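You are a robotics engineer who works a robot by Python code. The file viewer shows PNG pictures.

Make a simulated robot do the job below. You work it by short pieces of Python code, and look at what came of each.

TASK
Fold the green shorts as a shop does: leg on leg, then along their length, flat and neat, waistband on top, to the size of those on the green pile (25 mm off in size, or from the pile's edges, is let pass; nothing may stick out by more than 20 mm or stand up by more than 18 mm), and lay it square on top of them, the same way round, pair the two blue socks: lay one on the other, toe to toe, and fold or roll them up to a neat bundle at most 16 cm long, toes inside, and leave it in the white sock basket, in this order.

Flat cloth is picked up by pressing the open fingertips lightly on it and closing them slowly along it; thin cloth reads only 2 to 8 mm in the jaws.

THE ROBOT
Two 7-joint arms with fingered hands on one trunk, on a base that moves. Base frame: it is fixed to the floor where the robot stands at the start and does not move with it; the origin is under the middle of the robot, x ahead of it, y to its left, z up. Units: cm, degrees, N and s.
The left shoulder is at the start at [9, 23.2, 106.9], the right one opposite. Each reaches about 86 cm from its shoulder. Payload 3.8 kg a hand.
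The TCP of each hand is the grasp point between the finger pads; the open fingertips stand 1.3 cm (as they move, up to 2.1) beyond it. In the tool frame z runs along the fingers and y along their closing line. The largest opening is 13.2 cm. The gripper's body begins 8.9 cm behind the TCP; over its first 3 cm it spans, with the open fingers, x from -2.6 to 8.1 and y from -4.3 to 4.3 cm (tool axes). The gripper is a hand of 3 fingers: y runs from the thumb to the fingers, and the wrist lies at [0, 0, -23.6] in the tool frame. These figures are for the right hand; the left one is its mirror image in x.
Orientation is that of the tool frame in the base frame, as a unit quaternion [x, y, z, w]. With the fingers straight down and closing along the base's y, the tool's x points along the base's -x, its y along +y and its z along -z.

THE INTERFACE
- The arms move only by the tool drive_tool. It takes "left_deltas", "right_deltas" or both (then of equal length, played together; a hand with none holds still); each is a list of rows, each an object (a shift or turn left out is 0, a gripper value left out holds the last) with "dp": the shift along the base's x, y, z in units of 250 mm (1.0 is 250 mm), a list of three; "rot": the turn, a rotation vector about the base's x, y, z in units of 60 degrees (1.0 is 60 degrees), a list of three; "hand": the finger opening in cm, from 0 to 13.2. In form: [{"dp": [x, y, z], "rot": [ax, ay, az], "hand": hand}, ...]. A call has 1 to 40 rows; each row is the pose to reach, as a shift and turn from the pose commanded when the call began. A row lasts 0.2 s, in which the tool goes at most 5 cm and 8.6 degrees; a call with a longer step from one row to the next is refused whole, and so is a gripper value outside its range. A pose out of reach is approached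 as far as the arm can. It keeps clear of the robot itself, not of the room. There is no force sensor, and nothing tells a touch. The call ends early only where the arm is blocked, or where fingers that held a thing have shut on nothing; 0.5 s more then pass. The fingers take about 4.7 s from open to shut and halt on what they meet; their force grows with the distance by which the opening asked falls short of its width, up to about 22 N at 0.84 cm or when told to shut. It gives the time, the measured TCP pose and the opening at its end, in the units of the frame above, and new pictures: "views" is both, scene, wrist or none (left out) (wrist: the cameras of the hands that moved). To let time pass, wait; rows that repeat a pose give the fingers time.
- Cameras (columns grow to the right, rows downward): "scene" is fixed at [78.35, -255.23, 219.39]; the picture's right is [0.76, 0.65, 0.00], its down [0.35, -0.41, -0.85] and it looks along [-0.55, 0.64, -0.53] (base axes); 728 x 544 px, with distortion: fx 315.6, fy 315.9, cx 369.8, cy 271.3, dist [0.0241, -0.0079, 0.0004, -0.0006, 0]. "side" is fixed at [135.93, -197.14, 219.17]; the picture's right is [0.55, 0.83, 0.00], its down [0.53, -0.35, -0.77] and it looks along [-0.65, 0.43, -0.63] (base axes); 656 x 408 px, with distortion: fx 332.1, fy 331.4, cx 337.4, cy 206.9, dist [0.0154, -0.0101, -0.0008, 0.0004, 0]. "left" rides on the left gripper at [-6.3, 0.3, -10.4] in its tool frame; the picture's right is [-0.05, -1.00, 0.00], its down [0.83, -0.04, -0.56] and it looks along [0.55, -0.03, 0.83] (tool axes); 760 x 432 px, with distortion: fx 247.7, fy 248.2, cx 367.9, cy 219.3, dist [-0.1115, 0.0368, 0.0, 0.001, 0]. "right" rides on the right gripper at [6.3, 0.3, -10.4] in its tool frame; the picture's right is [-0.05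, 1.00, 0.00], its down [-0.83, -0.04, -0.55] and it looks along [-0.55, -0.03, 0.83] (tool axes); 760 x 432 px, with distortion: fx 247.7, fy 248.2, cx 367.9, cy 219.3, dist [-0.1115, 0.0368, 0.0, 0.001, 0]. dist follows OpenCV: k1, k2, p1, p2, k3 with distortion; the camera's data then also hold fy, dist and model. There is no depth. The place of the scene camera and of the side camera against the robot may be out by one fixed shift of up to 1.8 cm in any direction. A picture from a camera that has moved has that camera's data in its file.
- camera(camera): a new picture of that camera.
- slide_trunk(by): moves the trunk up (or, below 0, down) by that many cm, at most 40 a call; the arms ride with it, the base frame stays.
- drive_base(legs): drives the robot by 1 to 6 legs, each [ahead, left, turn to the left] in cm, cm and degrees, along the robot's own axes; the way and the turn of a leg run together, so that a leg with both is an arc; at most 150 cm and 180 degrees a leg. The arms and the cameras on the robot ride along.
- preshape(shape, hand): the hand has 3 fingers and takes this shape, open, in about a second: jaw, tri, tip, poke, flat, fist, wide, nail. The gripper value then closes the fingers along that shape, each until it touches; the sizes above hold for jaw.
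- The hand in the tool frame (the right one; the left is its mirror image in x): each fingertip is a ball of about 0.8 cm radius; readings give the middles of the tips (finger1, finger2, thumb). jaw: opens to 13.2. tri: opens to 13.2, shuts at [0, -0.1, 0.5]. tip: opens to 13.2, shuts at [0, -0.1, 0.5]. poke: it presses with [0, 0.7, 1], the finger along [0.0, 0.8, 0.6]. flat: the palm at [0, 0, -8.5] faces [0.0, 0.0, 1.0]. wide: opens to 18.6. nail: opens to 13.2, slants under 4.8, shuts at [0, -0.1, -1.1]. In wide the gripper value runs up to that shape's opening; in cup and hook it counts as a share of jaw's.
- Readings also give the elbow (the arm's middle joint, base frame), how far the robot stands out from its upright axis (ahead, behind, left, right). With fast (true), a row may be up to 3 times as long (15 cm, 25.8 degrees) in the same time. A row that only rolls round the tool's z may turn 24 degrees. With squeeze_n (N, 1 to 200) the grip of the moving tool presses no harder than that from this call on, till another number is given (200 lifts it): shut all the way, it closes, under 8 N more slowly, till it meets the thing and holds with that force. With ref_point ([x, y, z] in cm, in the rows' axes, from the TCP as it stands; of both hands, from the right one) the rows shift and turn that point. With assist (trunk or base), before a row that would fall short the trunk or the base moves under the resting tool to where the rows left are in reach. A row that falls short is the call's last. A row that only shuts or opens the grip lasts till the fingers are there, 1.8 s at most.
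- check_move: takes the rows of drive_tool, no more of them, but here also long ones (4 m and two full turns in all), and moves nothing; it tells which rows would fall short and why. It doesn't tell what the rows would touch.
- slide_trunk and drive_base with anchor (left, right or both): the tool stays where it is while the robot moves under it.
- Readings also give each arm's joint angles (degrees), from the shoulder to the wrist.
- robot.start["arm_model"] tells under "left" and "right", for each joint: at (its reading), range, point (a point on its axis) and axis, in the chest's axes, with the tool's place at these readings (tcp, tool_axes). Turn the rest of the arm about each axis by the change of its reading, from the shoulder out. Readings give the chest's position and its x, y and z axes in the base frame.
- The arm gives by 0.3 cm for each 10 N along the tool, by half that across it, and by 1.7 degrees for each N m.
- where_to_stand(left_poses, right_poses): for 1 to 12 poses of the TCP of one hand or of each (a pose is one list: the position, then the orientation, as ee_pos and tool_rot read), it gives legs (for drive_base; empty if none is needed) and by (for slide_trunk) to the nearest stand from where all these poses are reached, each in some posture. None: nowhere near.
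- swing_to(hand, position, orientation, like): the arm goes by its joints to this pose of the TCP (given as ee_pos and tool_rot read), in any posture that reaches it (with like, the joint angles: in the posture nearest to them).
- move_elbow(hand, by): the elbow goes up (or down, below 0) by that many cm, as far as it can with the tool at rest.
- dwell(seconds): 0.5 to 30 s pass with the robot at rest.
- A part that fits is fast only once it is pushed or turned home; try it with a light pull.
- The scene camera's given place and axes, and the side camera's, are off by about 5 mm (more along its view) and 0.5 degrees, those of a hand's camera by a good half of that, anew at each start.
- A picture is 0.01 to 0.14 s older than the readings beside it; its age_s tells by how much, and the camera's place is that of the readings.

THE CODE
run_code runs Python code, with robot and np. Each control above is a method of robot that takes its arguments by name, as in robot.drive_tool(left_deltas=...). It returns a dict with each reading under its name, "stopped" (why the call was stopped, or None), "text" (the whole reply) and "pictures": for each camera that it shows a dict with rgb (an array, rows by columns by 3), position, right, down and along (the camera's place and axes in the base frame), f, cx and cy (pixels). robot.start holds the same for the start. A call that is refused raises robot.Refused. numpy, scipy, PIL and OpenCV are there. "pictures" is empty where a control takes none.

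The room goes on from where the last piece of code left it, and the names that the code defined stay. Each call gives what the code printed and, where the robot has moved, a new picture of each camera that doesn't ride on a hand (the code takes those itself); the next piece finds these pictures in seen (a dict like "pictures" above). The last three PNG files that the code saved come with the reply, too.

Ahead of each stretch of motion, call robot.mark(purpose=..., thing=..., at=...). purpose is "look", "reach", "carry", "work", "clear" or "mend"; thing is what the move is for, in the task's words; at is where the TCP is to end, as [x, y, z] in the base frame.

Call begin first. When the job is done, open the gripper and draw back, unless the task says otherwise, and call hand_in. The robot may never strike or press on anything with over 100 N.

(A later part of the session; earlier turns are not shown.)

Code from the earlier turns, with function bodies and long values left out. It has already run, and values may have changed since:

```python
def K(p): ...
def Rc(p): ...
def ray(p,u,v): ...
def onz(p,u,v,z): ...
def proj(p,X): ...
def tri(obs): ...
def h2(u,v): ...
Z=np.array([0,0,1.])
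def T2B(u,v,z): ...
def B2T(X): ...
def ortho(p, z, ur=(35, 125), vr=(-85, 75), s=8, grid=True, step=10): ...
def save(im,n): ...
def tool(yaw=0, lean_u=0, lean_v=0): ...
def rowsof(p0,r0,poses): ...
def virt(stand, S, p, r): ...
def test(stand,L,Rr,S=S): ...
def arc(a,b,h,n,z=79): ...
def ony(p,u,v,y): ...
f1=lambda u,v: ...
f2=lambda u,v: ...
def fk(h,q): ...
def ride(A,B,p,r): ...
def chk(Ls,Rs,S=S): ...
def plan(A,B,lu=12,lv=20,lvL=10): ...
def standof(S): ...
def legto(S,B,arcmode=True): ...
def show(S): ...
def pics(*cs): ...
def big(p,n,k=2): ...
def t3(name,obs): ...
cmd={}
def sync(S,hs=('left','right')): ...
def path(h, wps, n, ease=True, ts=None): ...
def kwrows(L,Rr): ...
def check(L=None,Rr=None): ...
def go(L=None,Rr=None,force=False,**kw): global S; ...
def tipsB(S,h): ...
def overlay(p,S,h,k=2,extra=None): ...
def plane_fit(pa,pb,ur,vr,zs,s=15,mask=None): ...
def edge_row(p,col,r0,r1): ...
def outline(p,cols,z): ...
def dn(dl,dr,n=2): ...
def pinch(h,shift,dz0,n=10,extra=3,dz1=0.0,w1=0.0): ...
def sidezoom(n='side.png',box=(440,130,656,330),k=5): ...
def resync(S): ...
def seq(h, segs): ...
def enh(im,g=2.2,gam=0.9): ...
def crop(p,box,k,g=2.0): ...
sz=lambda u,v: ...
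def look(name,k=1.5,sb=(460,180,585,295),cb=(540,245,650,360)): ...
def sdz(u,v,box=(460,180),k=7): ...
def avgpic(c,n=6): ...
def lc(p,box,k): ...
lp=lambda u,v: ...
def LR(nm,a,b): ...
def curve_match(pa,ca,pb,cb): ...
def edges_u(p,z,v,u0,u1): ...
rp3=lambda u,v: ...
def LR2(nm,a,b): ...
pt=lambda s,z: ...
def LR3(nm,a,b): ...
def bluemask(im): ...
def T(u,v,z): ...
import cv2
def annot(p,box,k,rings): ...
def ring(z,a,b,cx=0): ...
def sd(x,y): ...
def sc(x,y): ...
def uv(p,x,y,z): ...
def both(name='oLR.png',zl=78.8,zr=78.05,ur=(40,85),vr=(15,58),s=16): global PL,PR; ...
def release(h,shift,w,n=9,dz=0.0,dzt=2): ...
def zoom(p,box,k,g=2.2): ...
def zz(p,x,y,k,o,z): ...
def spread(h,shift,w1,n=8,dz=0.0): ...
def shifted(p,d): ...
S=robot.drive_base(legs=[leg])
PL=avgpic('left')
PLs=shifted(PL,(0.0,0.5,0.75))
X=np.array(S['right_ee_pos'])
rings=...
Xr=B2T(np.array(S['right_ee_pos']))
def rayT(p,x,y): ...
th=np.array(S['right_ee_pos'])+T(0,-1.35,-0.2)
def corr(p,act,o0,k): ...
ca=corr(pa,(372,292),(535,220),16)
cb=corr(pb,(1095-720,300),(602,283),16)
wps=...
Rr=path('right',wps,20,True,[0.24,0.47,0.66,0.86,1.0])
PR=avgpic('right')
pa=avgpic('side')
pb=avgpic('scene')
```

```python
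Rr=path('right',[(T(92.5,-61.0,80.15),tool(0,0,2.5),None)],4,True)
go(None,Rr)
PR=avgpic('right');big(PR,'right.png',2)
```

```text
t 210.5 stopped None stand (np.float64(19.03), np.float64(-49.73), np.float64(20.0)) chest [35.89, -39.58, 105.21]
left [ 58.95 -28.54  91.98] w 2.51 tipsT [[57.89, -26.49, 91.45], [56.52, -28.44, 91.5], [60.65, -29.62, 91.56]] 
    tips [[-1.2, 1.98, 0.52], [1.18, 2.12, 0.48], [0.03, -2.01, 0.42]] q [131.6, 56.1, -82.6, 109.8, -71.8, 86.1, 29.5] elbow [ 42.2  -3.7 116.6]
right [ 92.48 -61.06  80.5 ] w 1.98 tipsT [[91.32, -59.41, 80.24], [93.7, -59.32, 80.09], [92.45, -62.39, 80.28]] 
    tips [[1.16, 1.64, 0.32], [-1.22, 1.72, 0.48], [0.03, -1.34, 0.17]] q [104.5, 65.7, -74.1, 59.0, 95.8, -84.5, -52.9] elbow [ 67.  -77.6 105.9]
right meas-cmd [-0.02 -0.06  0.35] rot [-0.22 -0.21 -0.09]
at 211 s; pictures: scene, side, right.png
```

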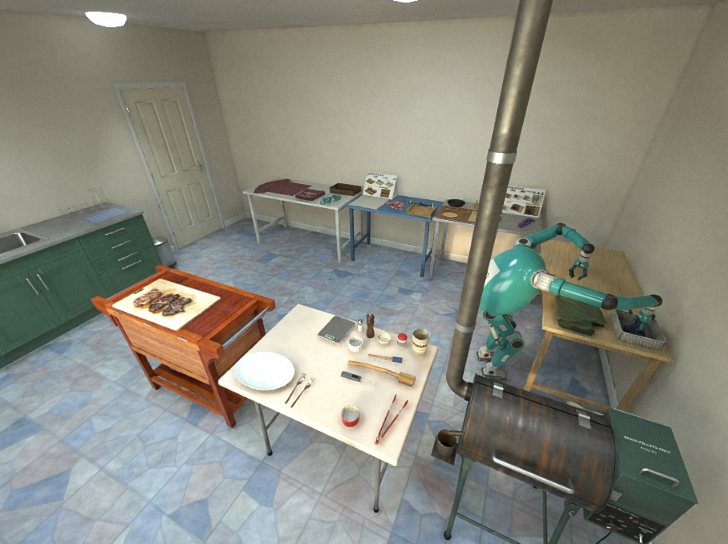

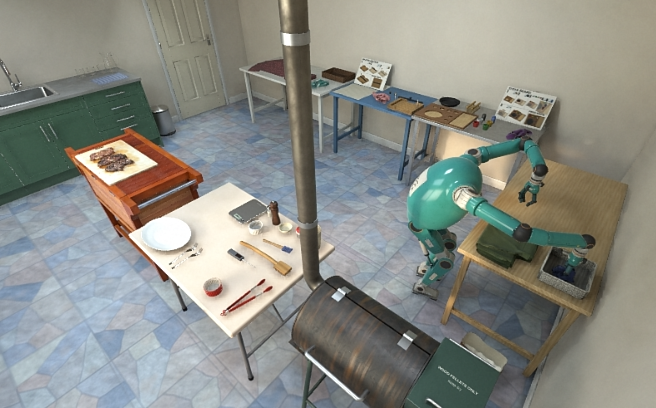

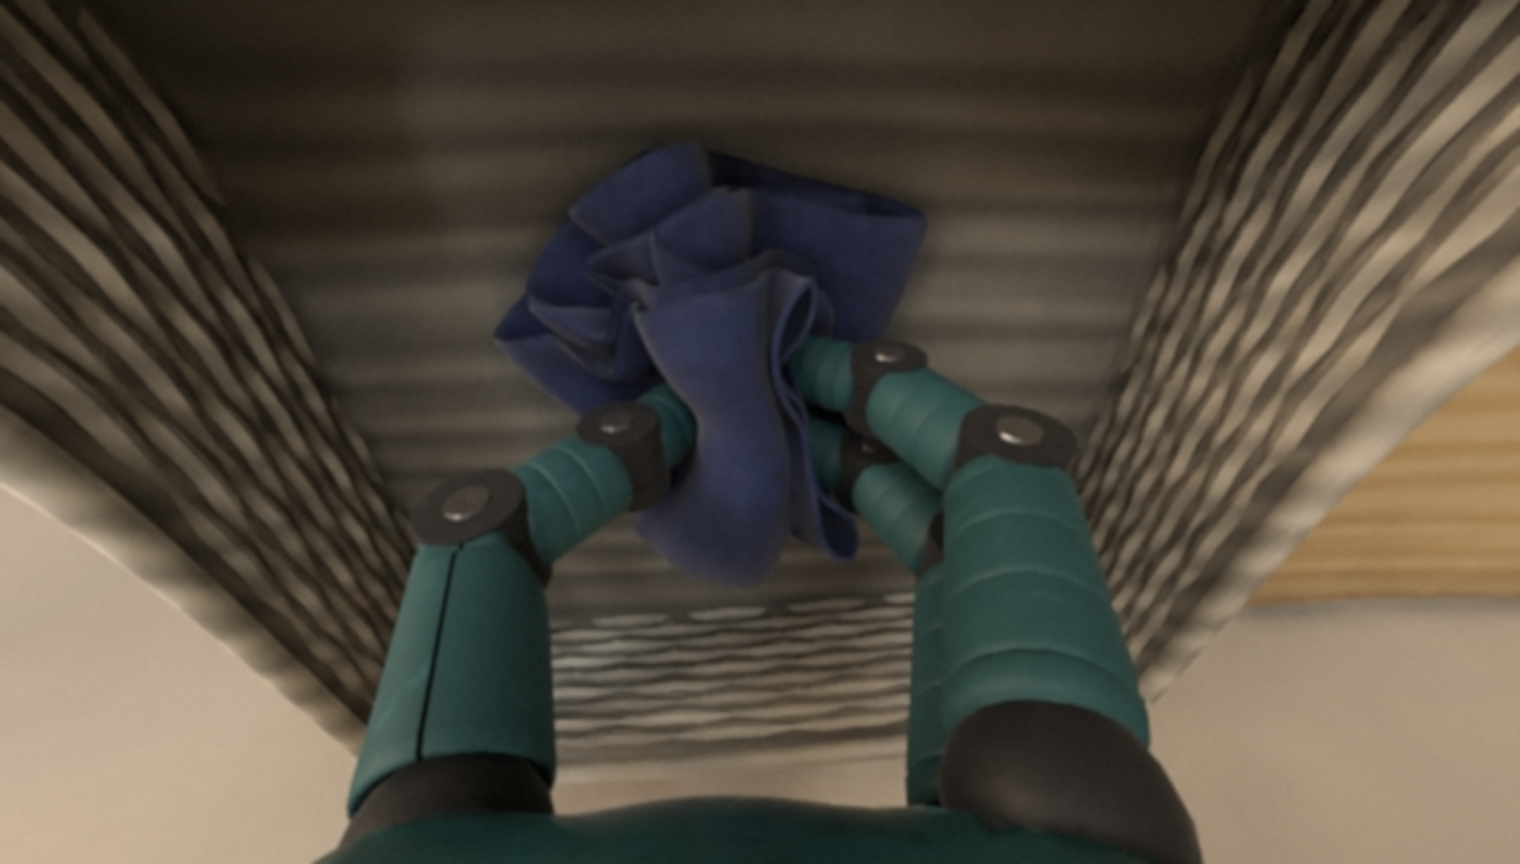

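```python
cmd['right'][2]=1.8
Rr=spread('right',T(0,0,0),5.2,9,0.08)
robot.mark(purpose='clear',thing='sock bundle',at=[float(x) for x in T(92.5,-61,80.3)])
go(None,Rr)
PR=avgpic('right');big(PR,'right.png',2)
save(np.clip(ortho(PR,79.8,ur=(78,106),vr=(-76,-46),s=28,step=5)*1.5,0,255).astype(np.uint8),'oR.png')
```

```text
t 213.5 stopped None stand (np.float64(19.03), np.float64(-49.73), np.float64(20.0)) chest [35.92, -39.57, 105.2]
left [ 58.97 -28.54  91.98] w 2.51 tipsT [[57.91, -26.48, 91.45], [56.55, -28.44, 91.5], [60.67, -29.62, 91.56]] 
    tips [[-1.2, 1.98, 0.52], [1.18, 2.12, 0.48], [0.03, -2.01, 0.42]] q [131.6, 56.1, -82.6, 109.8, -71.7, 86.1, 29.5] elbow [ 42.2  -3.7 116.6]
right [ 92.47 -61.1   80.25] w 4.98 tipsT [[91.28, -57.66, 79.93], [93.63, -58.2, 79.82], [92.44, -64.45, 79.71]] 
    tips [[1.2, 3.42, 0.45], [-1.16, 2.88, 0.55], [0.02, -3.37, 0.41]] q [104.3, 65.7, -74.2, 59.1, 95.7, -84.3, -52.8] elbow [ 67.  -77.6 105.8]
right meas-cmd [-0.03 -0.1   0.02] rot [-0.22 -0.21 -0.09]
at 214 s; pictures: scene, side, right.png, oR.png
```

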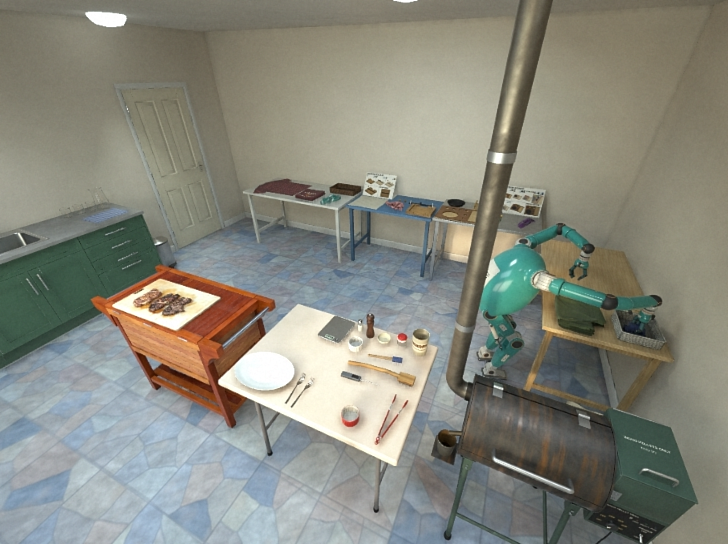

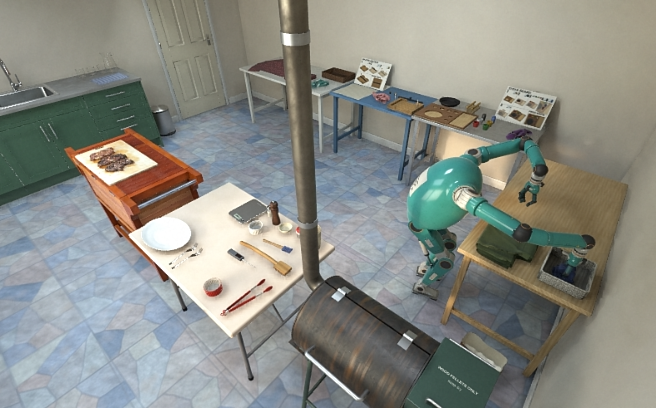

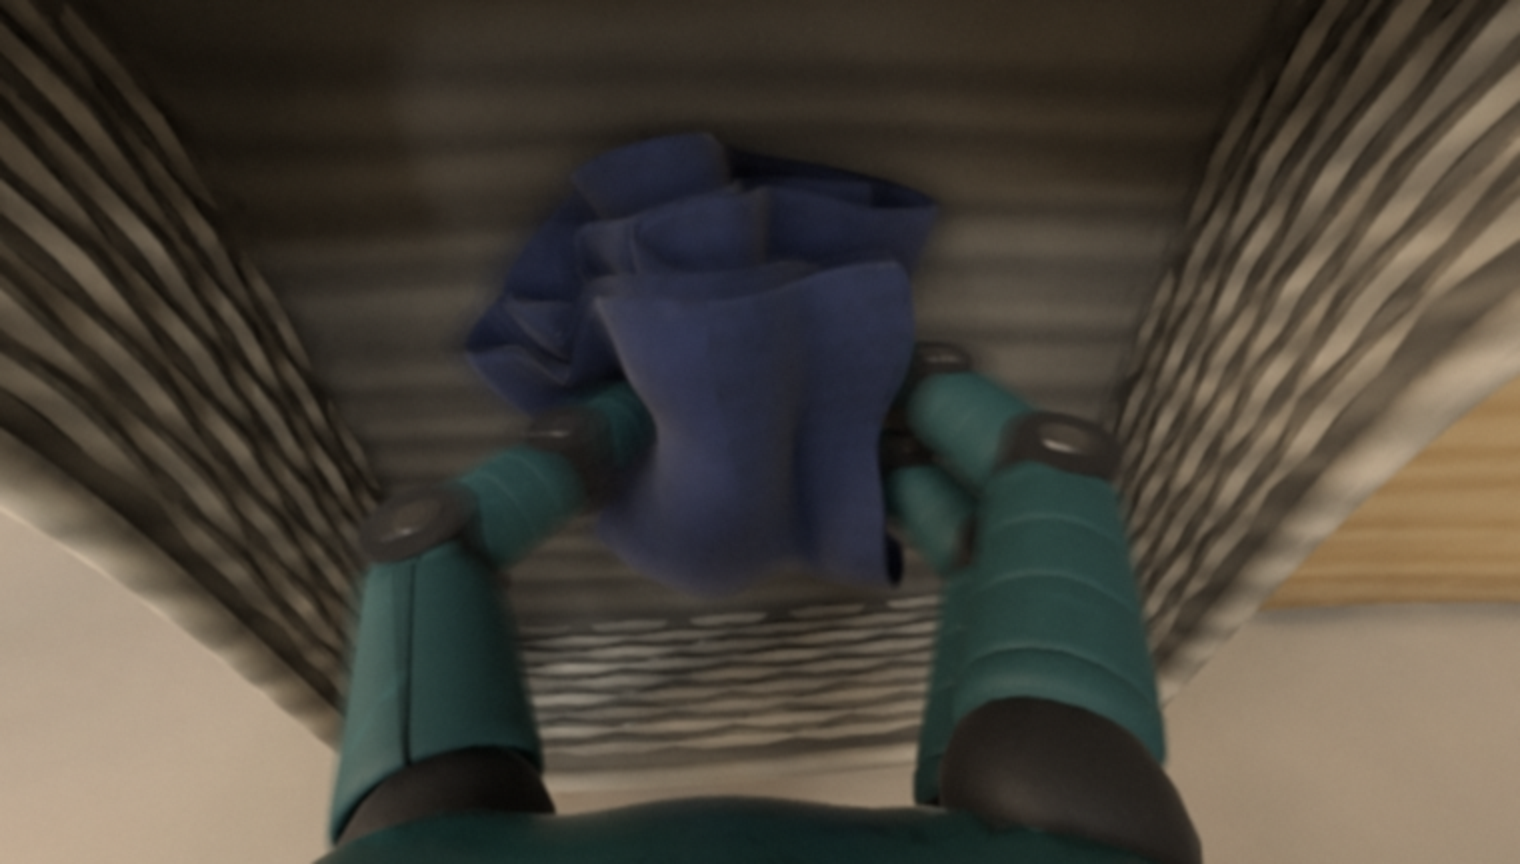

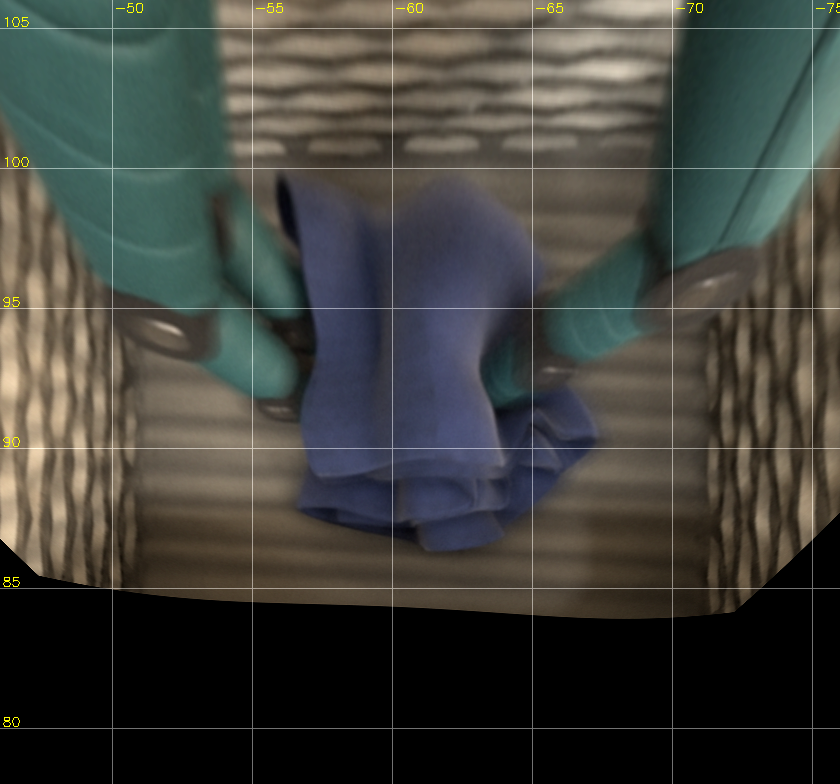

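```python
PR=avgpic('right');save(zoom(PR,(190,40,570,320),4,2.2),'right.png')
save(np.clip(ortho(PR,79.8,ur=(78,106),vr=(-76,-46),s=28,step=5)*1.7,0,255).astype(np.uint8),'oR.png')
pa=avgpic('side');pb=avgpic('scene')
save(np.clip(np.hstack([annot(pa,(530,225,610,305),9,[]),annot(pb,(600,285,680,365),9,[])])*1.6,0,255).astype(np.uint8),'side.png')
r=robot.camera(camera='right');print({k:v for k,v in r.items() if k.startswith('right_') or k=='time_s'})
```

```text
{}
at 214 s; pictures: right.png, oR.png, side.png
```

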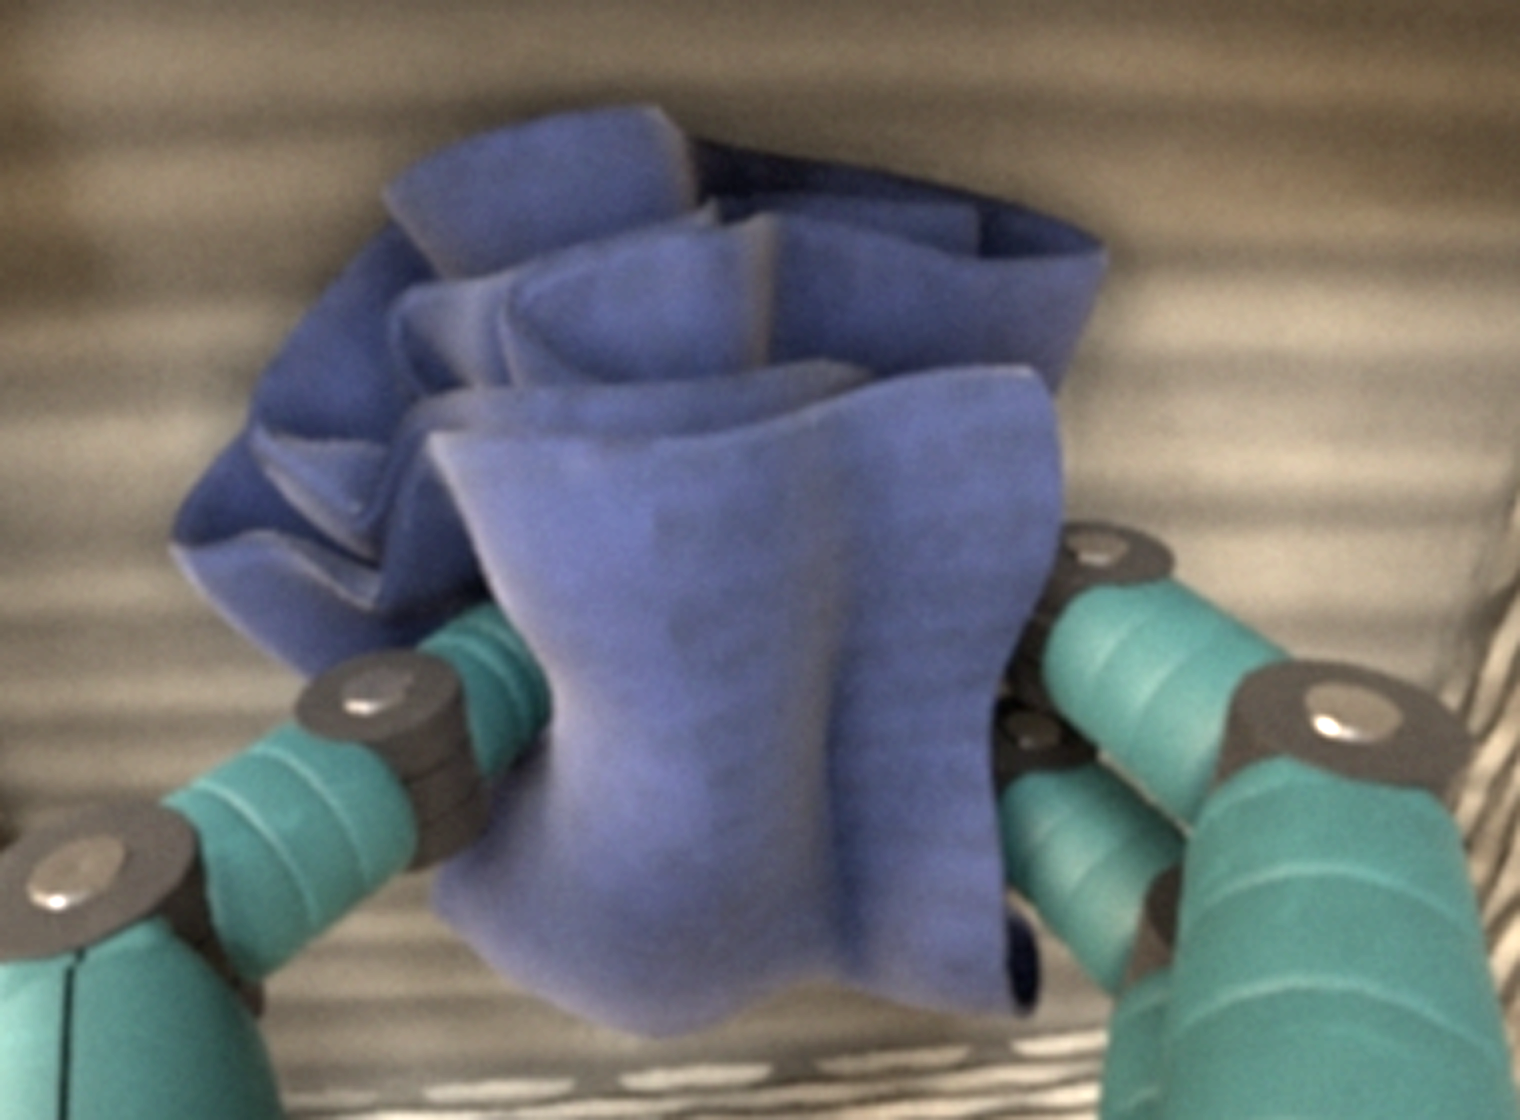

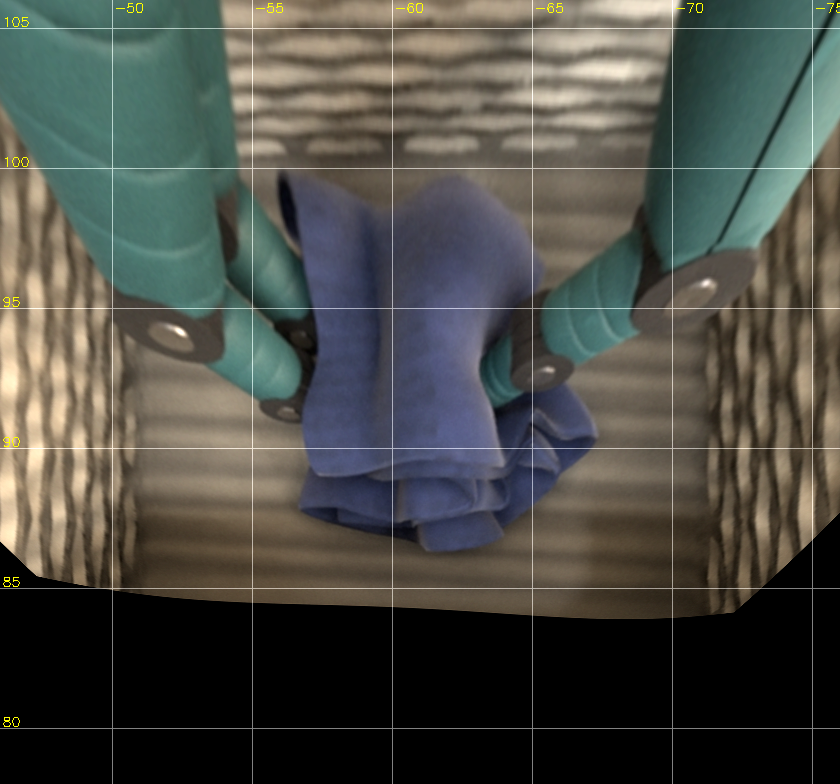

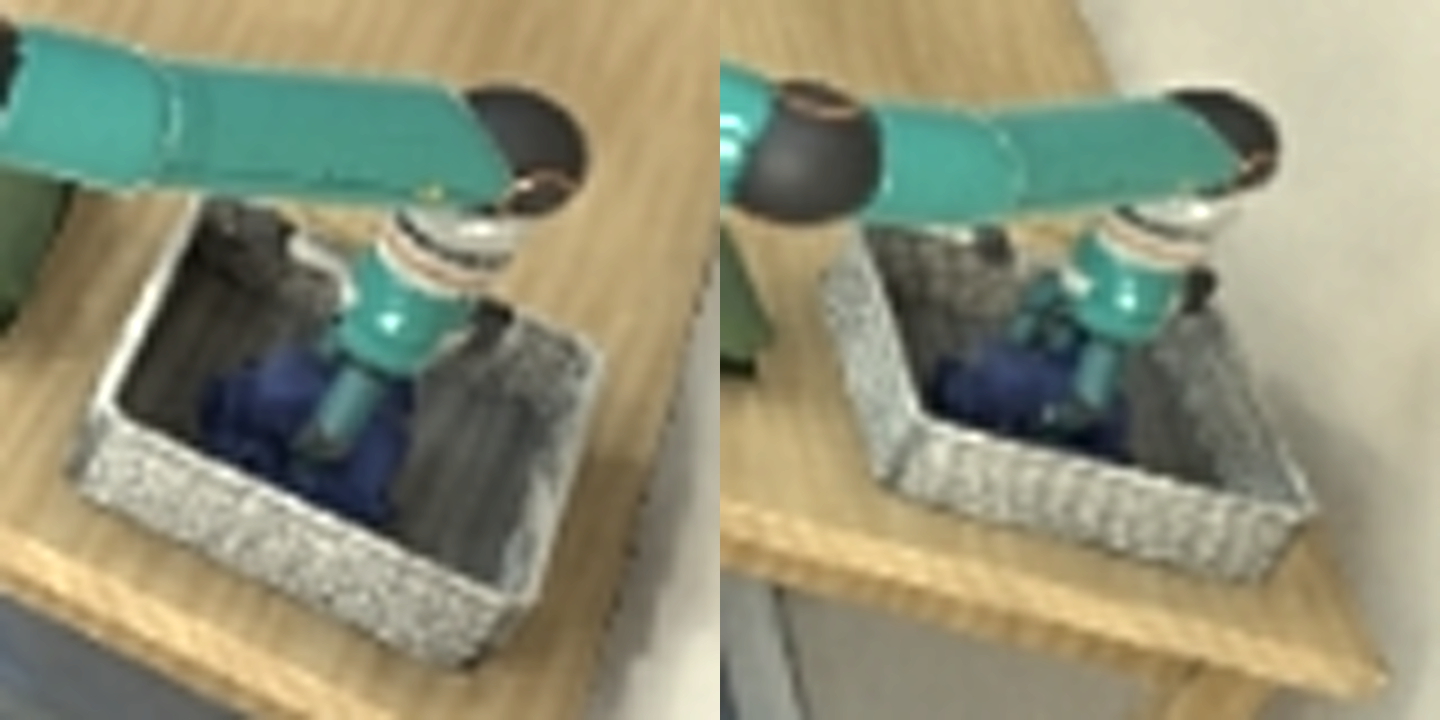

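```python
p0,r0_,w0=cmd['right']
Rr=[(p0-Z*0.25,r0_,None),(p0-Z*0.48,r0_,None)]
Rr+=[(p0-Z*(0.48+0.02*k),r0_,5.2+0.36*k) for k in range(1,6)]
robot.mark(purpose='work',thing='sock bundle',at=[float(x) for x in Rr[-1][0]])
go(None,Rr)
import time;time.sleep(1.0)
PR=avgpic('right');save(zoom(PR,(190,40,570,320),4,2.2),'right.png')
save(np.clip(ortho(PR,79.8,ur=(78,106),vr=(-76,-46),s=28,step=5)*1.7,0,255).astype(np.uint8),'oR.png')
```

```text
t 216.6 stopped None stand (np.float64(19.03), np.float64(-49.73), np.float64(20.0)) chest [35.88, -39.56, 105.21]
left [ 58.94 -28.52  91.99] w 2.51 tipsT [[57.88, -26.46, 91.46], [56.51, -28.41, 91.51], [60.63, -29.6, 91.57]] 
    tips [[-1.2, 1.98, 0.52], [1.18, 2.12, 0.48], [0.03, -2.01, 0.42]] q [131.6, 56.1, -82.6, 109.8, -71.8, 86.1, 29.5] elbow [ 42.2  -3.7 116.6]
right [ 92.45 -61.    80.05] w 7.18 tipsT [[91.22, -56.91, 79.79], [93.65, -56.91, 79.7], [92.4, -65.69, 79.48]] 
    tips [[1.23, 4.08, 0.4], [-1.2, 4.07, 0.5], [0.05, -4.71, 0.4]] q [104.1, 65.5, -74.1, 59.2, 95.2, -84.1, -52.6] elbow [ 67.  -77.6 105.7]
right meas-cmd [-0.05  0.    0.4 ] rot [-0.47 -0.41  0.02]
at 218 s; pictures: scene, side, right.png, oR.png
```

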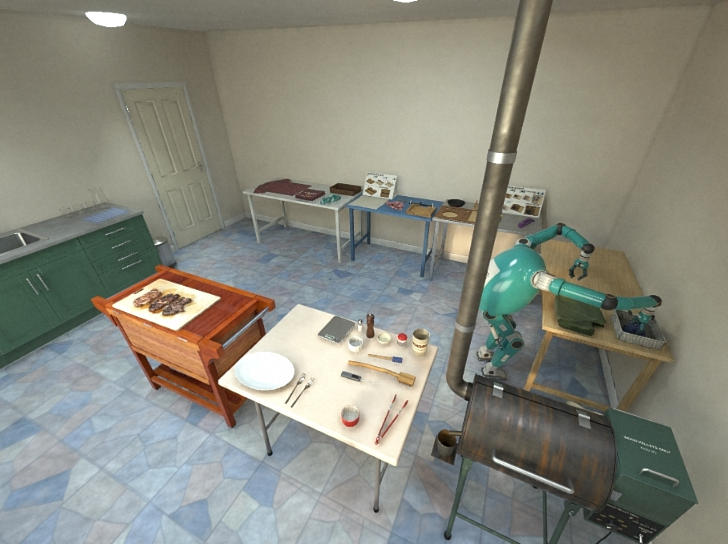

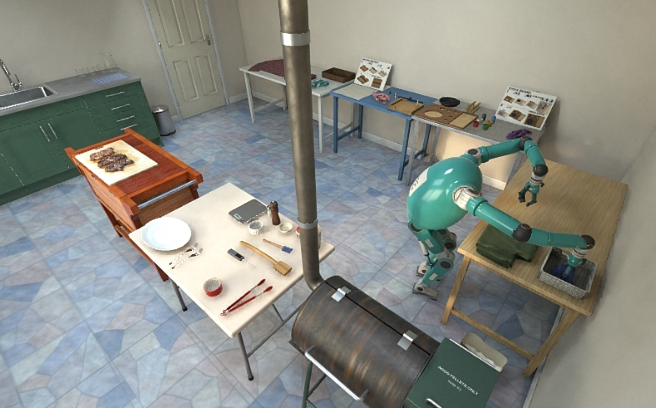

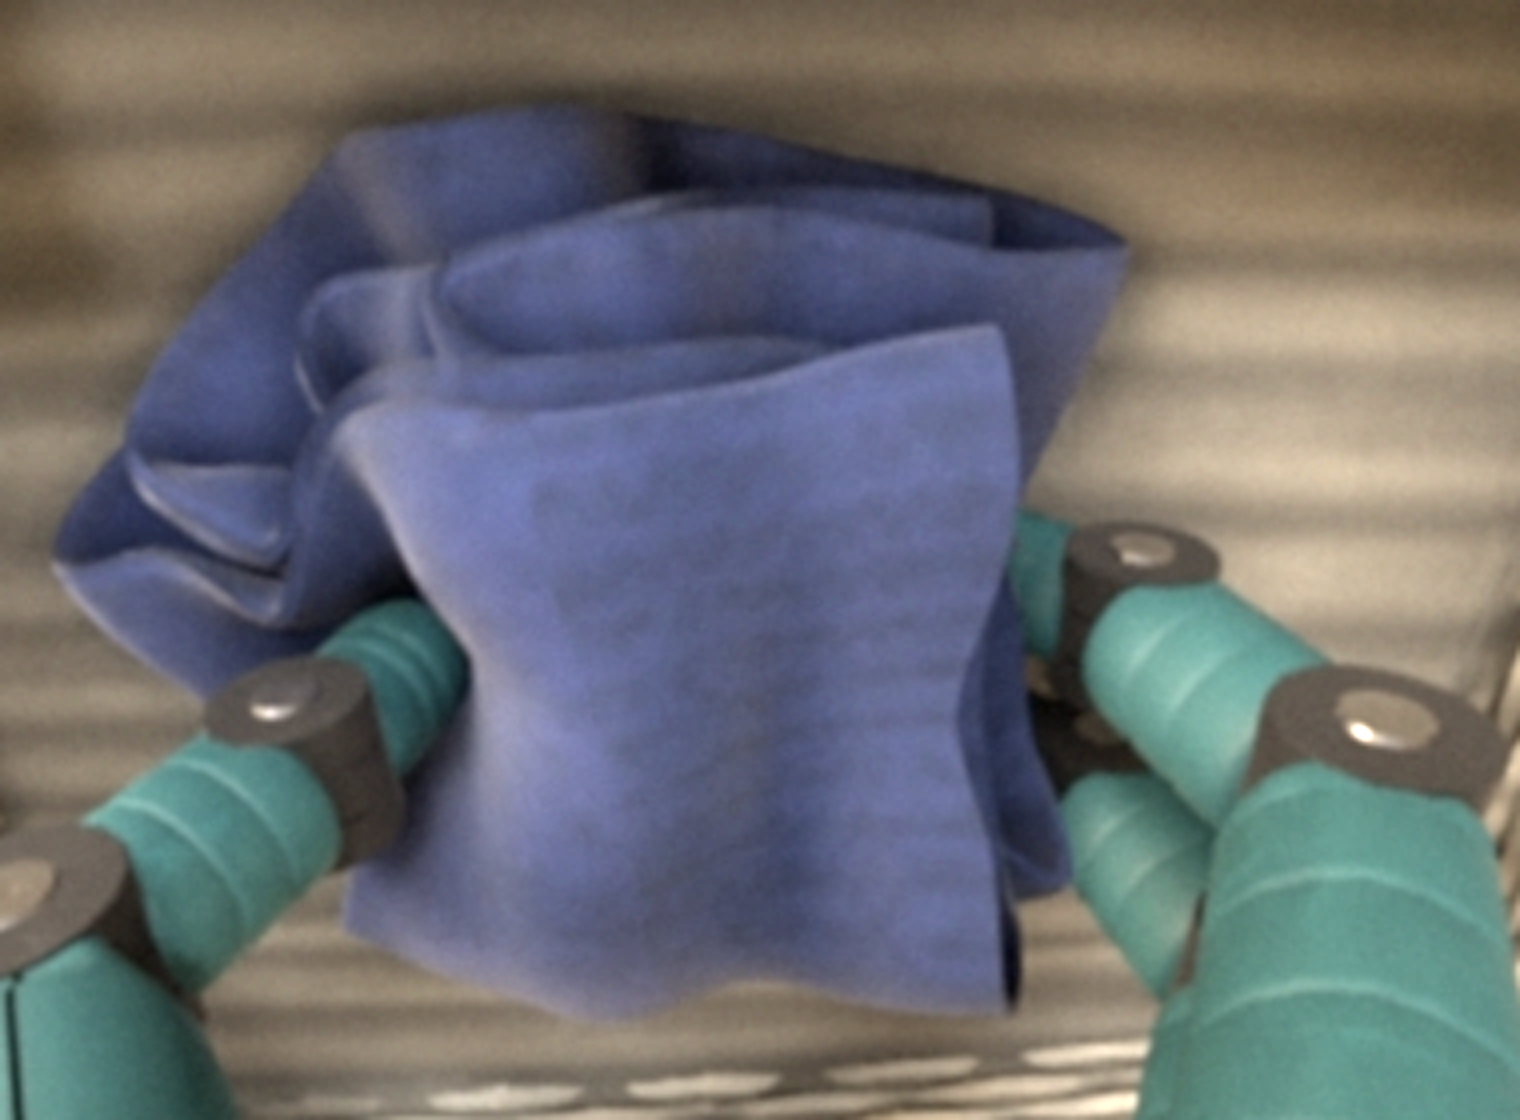

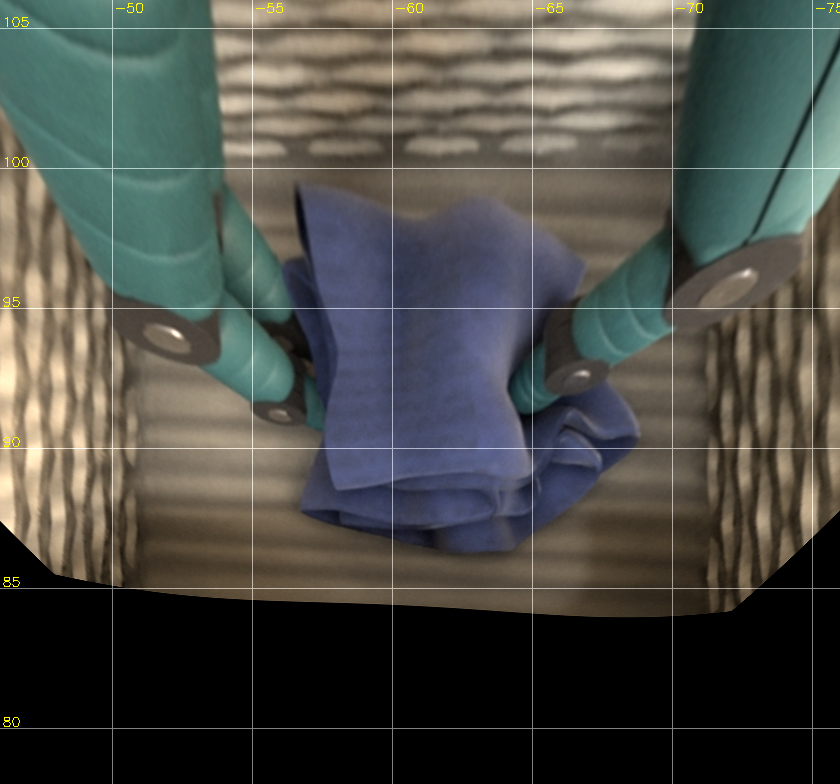

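```python
rt=cmd['right'][1]
Rr=seq('right',[([(T(92.5,-61.0,80.55),rt,7.0)],2,False),([(T(92.5,-60.1,81.0),rt,9.6)],6,False),([(T(92.5,-60.2,85.5),tool(0,0,1),9.6),(T(91.0,-60.5,92.0),tool(0),9.6)],9,True)])
print(check(None,Rr))
robot.mark(purpose='clear',thing='sock bundle',at=[float(x) for x in Rr[-1][0]])
go(None,Rr)
time.sleep(0.5)
PR=avgpic('right');save(zoom(PR,(220,20,520,250),5,2.0),'right.png')
save(np.clip(ortho(PR,80.0,ur=(78,106),vr=(-76,-46),s=28,step=5)*1.7,0,255).astype(np.uint8),'oR.png')
pa=avgpic('side');pb=avgpic('scene')
save(np.clip(np.hstack([annot(pa,(530,225,610,305),9,[]),annot(pb,(600,285,680,365),9,[])])*1.6,0,255).astype(np.uint8),'side.png')
```

```text
every row is in reach
t 221.9 stopped None stand (np.float64(19.03), np.float64(-49.73), np.float64(20.0)) chest [35.99, -39.57, 105.08]
left [ 58.98 -28.54  91.97] w 2.51 tipsT [[57.92, -26.48, 91.44], [56.56, -28.44, 91.49], [60.68, -29.62, 91.55]] 
    tips [[-1.2, 1.98, 0.52], [1.18, 2.12, 0.48], [0.03, -2.01, 0.42]] q [131.8, 56.2, -82.5, 109.8, -71.6, 86.3, 29.6] elbow [ 42.2  -3.7 116.5]
right [ 91.   -60.61  92.05] w 9.31 tipsT [[89.74, -55.04, 91.5], [92.29, -55.07, 91.48], [90.99, -66.34, 91.66]] 
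    tips [[1.27, 5.56, 0.59], [-1.28, 5.53, 0.62], [0.0, -5.74, 0.35]] q [116.3, 68.4, -73.4, 61.2, 96.4, -97.8, -49.7] elbow [ 66.5 -77.5 111.1]
right meas-cmd [-0.   -0.11  0.05] rot [ 0.44 -0.18 -0.09]
at 222 s; pictures: scene, side, right.png, oR.png, side.png
```

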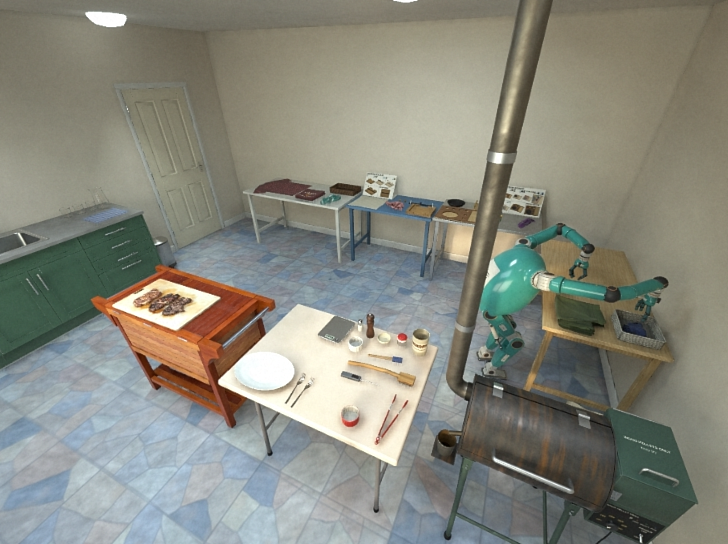

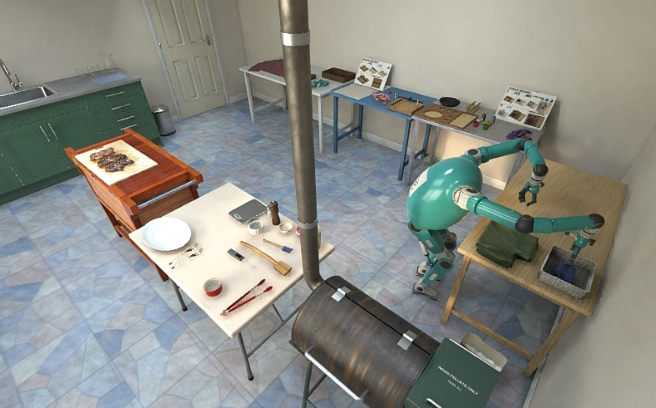

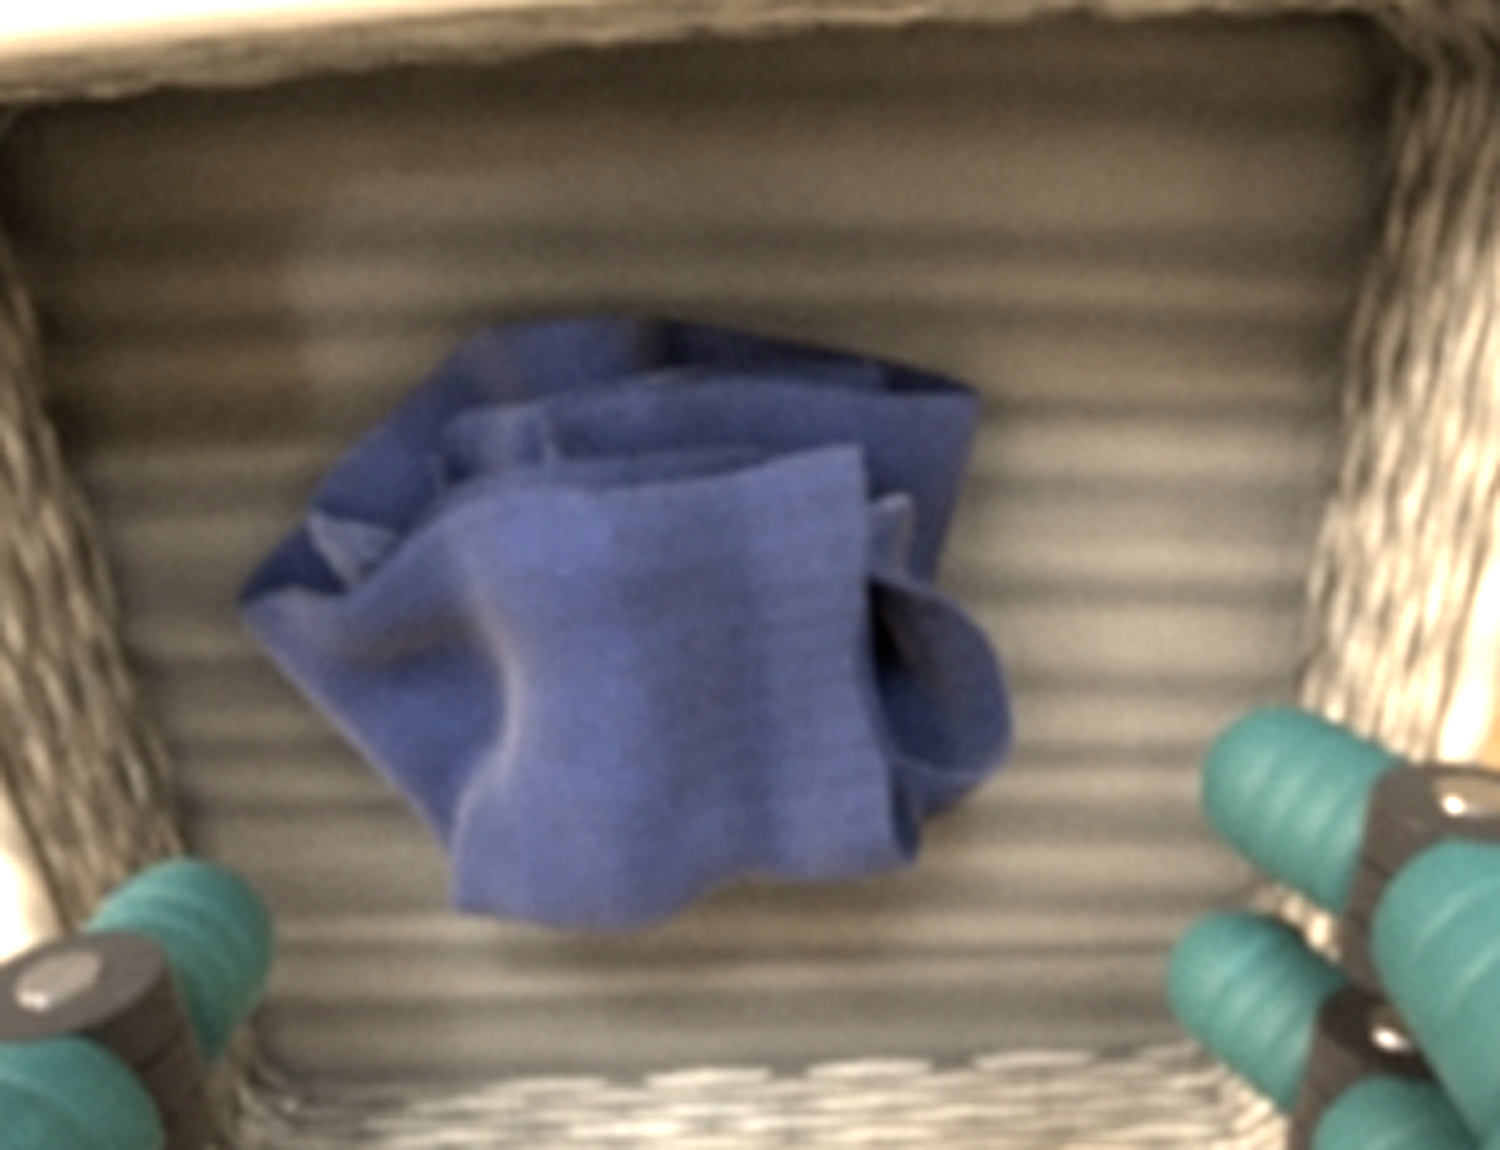

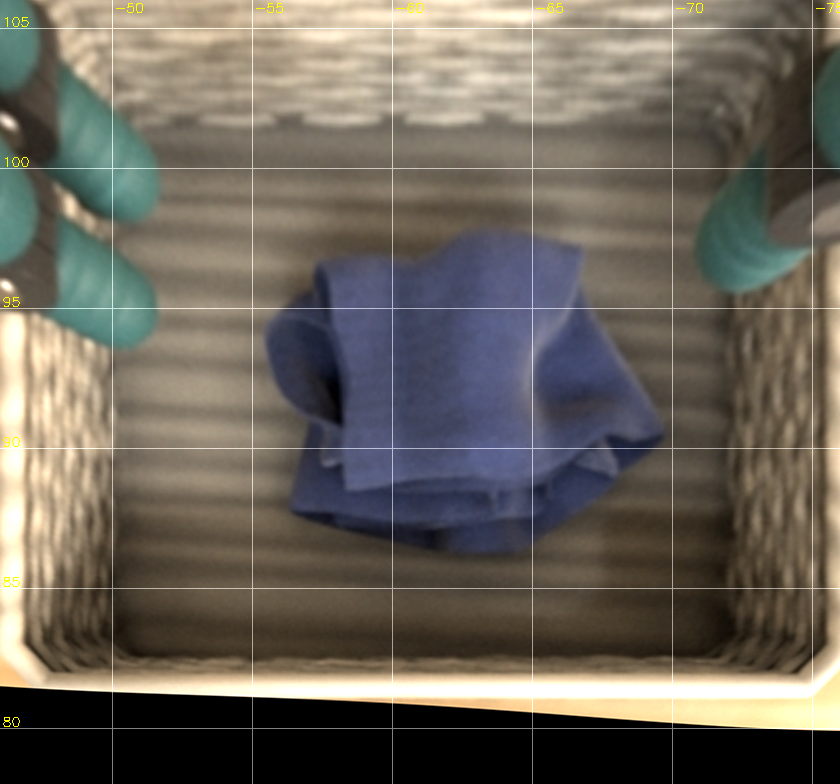

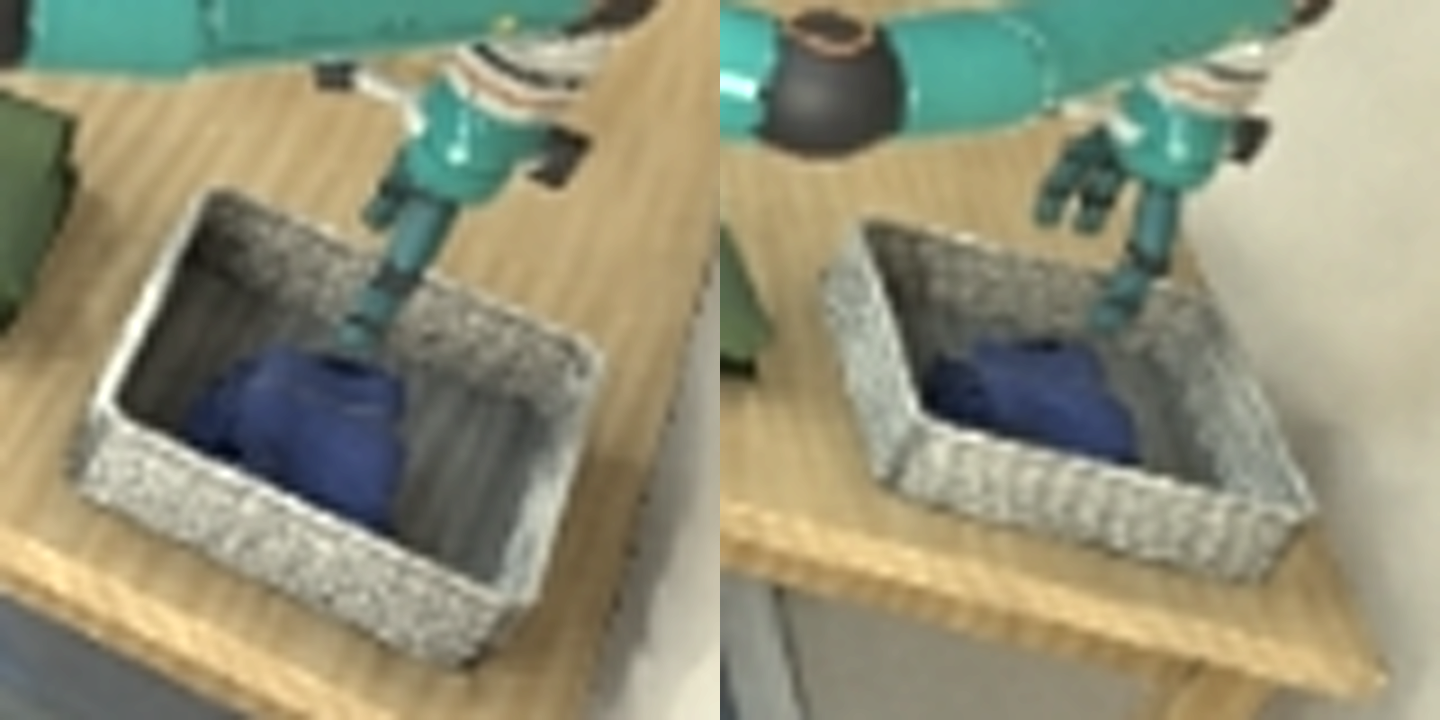

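```python
def bundle_size(P,z=80.0):
    im=P['rgb'].astype(float);m=((im[...,2]-im[...,0]>8)&(im[...,2]>im[...,1]+4)).astype(np.uint8)
    m=cv2.morphologyEx(m,cv2.MORPH_OPEN,np.ones((2,2),np.uint8))
    c=np.array(proj(P,T(92.5,-62,81))).ravel()[:2]
    n,lab,st,ce=cv2.connectedComponentsWithStats(m)
    k=lab[int(c[1]),int(c[0])]
    cs,_=cv2.findContours((lab==k).astype(np.uint8),cv2.RETR_EXTERNAL,cv2.CHAIN_APPROX_NONE)
    pts=np.array([B2T(onz(P,float(x),float(y),z))[:2] for x,y in max(cs,key=len)[:,0]],np.float32)
    D=np.linalg.norm(pts[:,None]-pts[None],axis=2).max()
    return cv2.minAreaRect(pts),round(float(D),1),pts.min(0).round(1),pts.max(0).round(1)
for z in (79,80,81): print(z,bundle_size(PR,z))
PRb=PR
Rr=path('right',[(T(84,-60.5,97),tool(0),None),(T(66,-60,99),tool(0),None)],11,True)
print(check(None,Rr))
robot.mark(purpose='clear',thing='sock bundle',at=[float(x) for x in Rr[-1][0]])
go(None,Rr)
time.sleep(1.0)
PL=avgpic('left');PR=avgpic('right');big(PL,'left.png',2);big(PR,'right.png',2)
pa=avgpic('side');pb=avgpic('scene')
save(np.clip(np.hstack([annot(pa,(465,195,605,305),6,[]),annot(pb,(540,260,680,370),6,[])])*1.5,0,255).astype(np.uint8),'side.png')
```

```text
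79 (((92.19876098632812, -62.52649688720703), (11.693625450134277, 13.903299331665039), 11.504249572753906), 15.1, array([ 86.5, -69.9], dtype=float32), array([ 98.2, -55.2], dtype=float32))
80 (((91.87748718261719, -62.43003845214844), (11.192182540893555, 13.307101249694824), 11.504265785217285), 14.4, array([ 86.4, -69.5], dtype=float32), array([ 97.7, -55.4], dtype=float32))
81 (((91.55622863769531, -62.33359909057617), (10.690744400024414, 12.71090316772461), 11.504276275634766), 13.8, array([ 86.3, -69.1], dtype=float32), array([ 97.1, -55.7], dtype=float32))
every row is in reach
t 224.4 stopped None stand (np.float64(19.03), np.float64(-49.73), np.float64(20.0)) chest [35.99, -39.53, 105.0]
left [ 58.98 -28.53  91.97] w 2.51 tipsT [[57.92, -26.47, 91.44], [56.56, -28.43, 91.49], [60.68, -29.61, 91.55]] 
    tips [[-1.2, 1.98, 0.52], [1.18, 2.12, 0.48], [0.03, -2.01, 0.42]] q [131.9, 56.2, -82.4, 109.7, -71.6, 86.3, 29.6] elbow [ 42.2  -3.7 116.5]
right [ 65.93 -60.1   98.97] w 9.31 tipsT [[64.66, -54.54, 98.38], [67.21, -54.57, 98.36], [65.94, -65.84, 98.61]] 
    tips [[1.27, 5.56, 0.59], [-1.28, 5.53, 0.62], [0.0, -5.74, 0.35]] q [123.6, 92.3, -65.2, 122.2, 116.1, -101.0, -7.6] elbow [ 59.3 -88.5 115.6]
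right meas-cmd [-0.07 -0.1  -0.03] rot [ 0.08 -0.24  0.03]
at 224 s; pictures: scene, side, left.png, right.png, side.png
```

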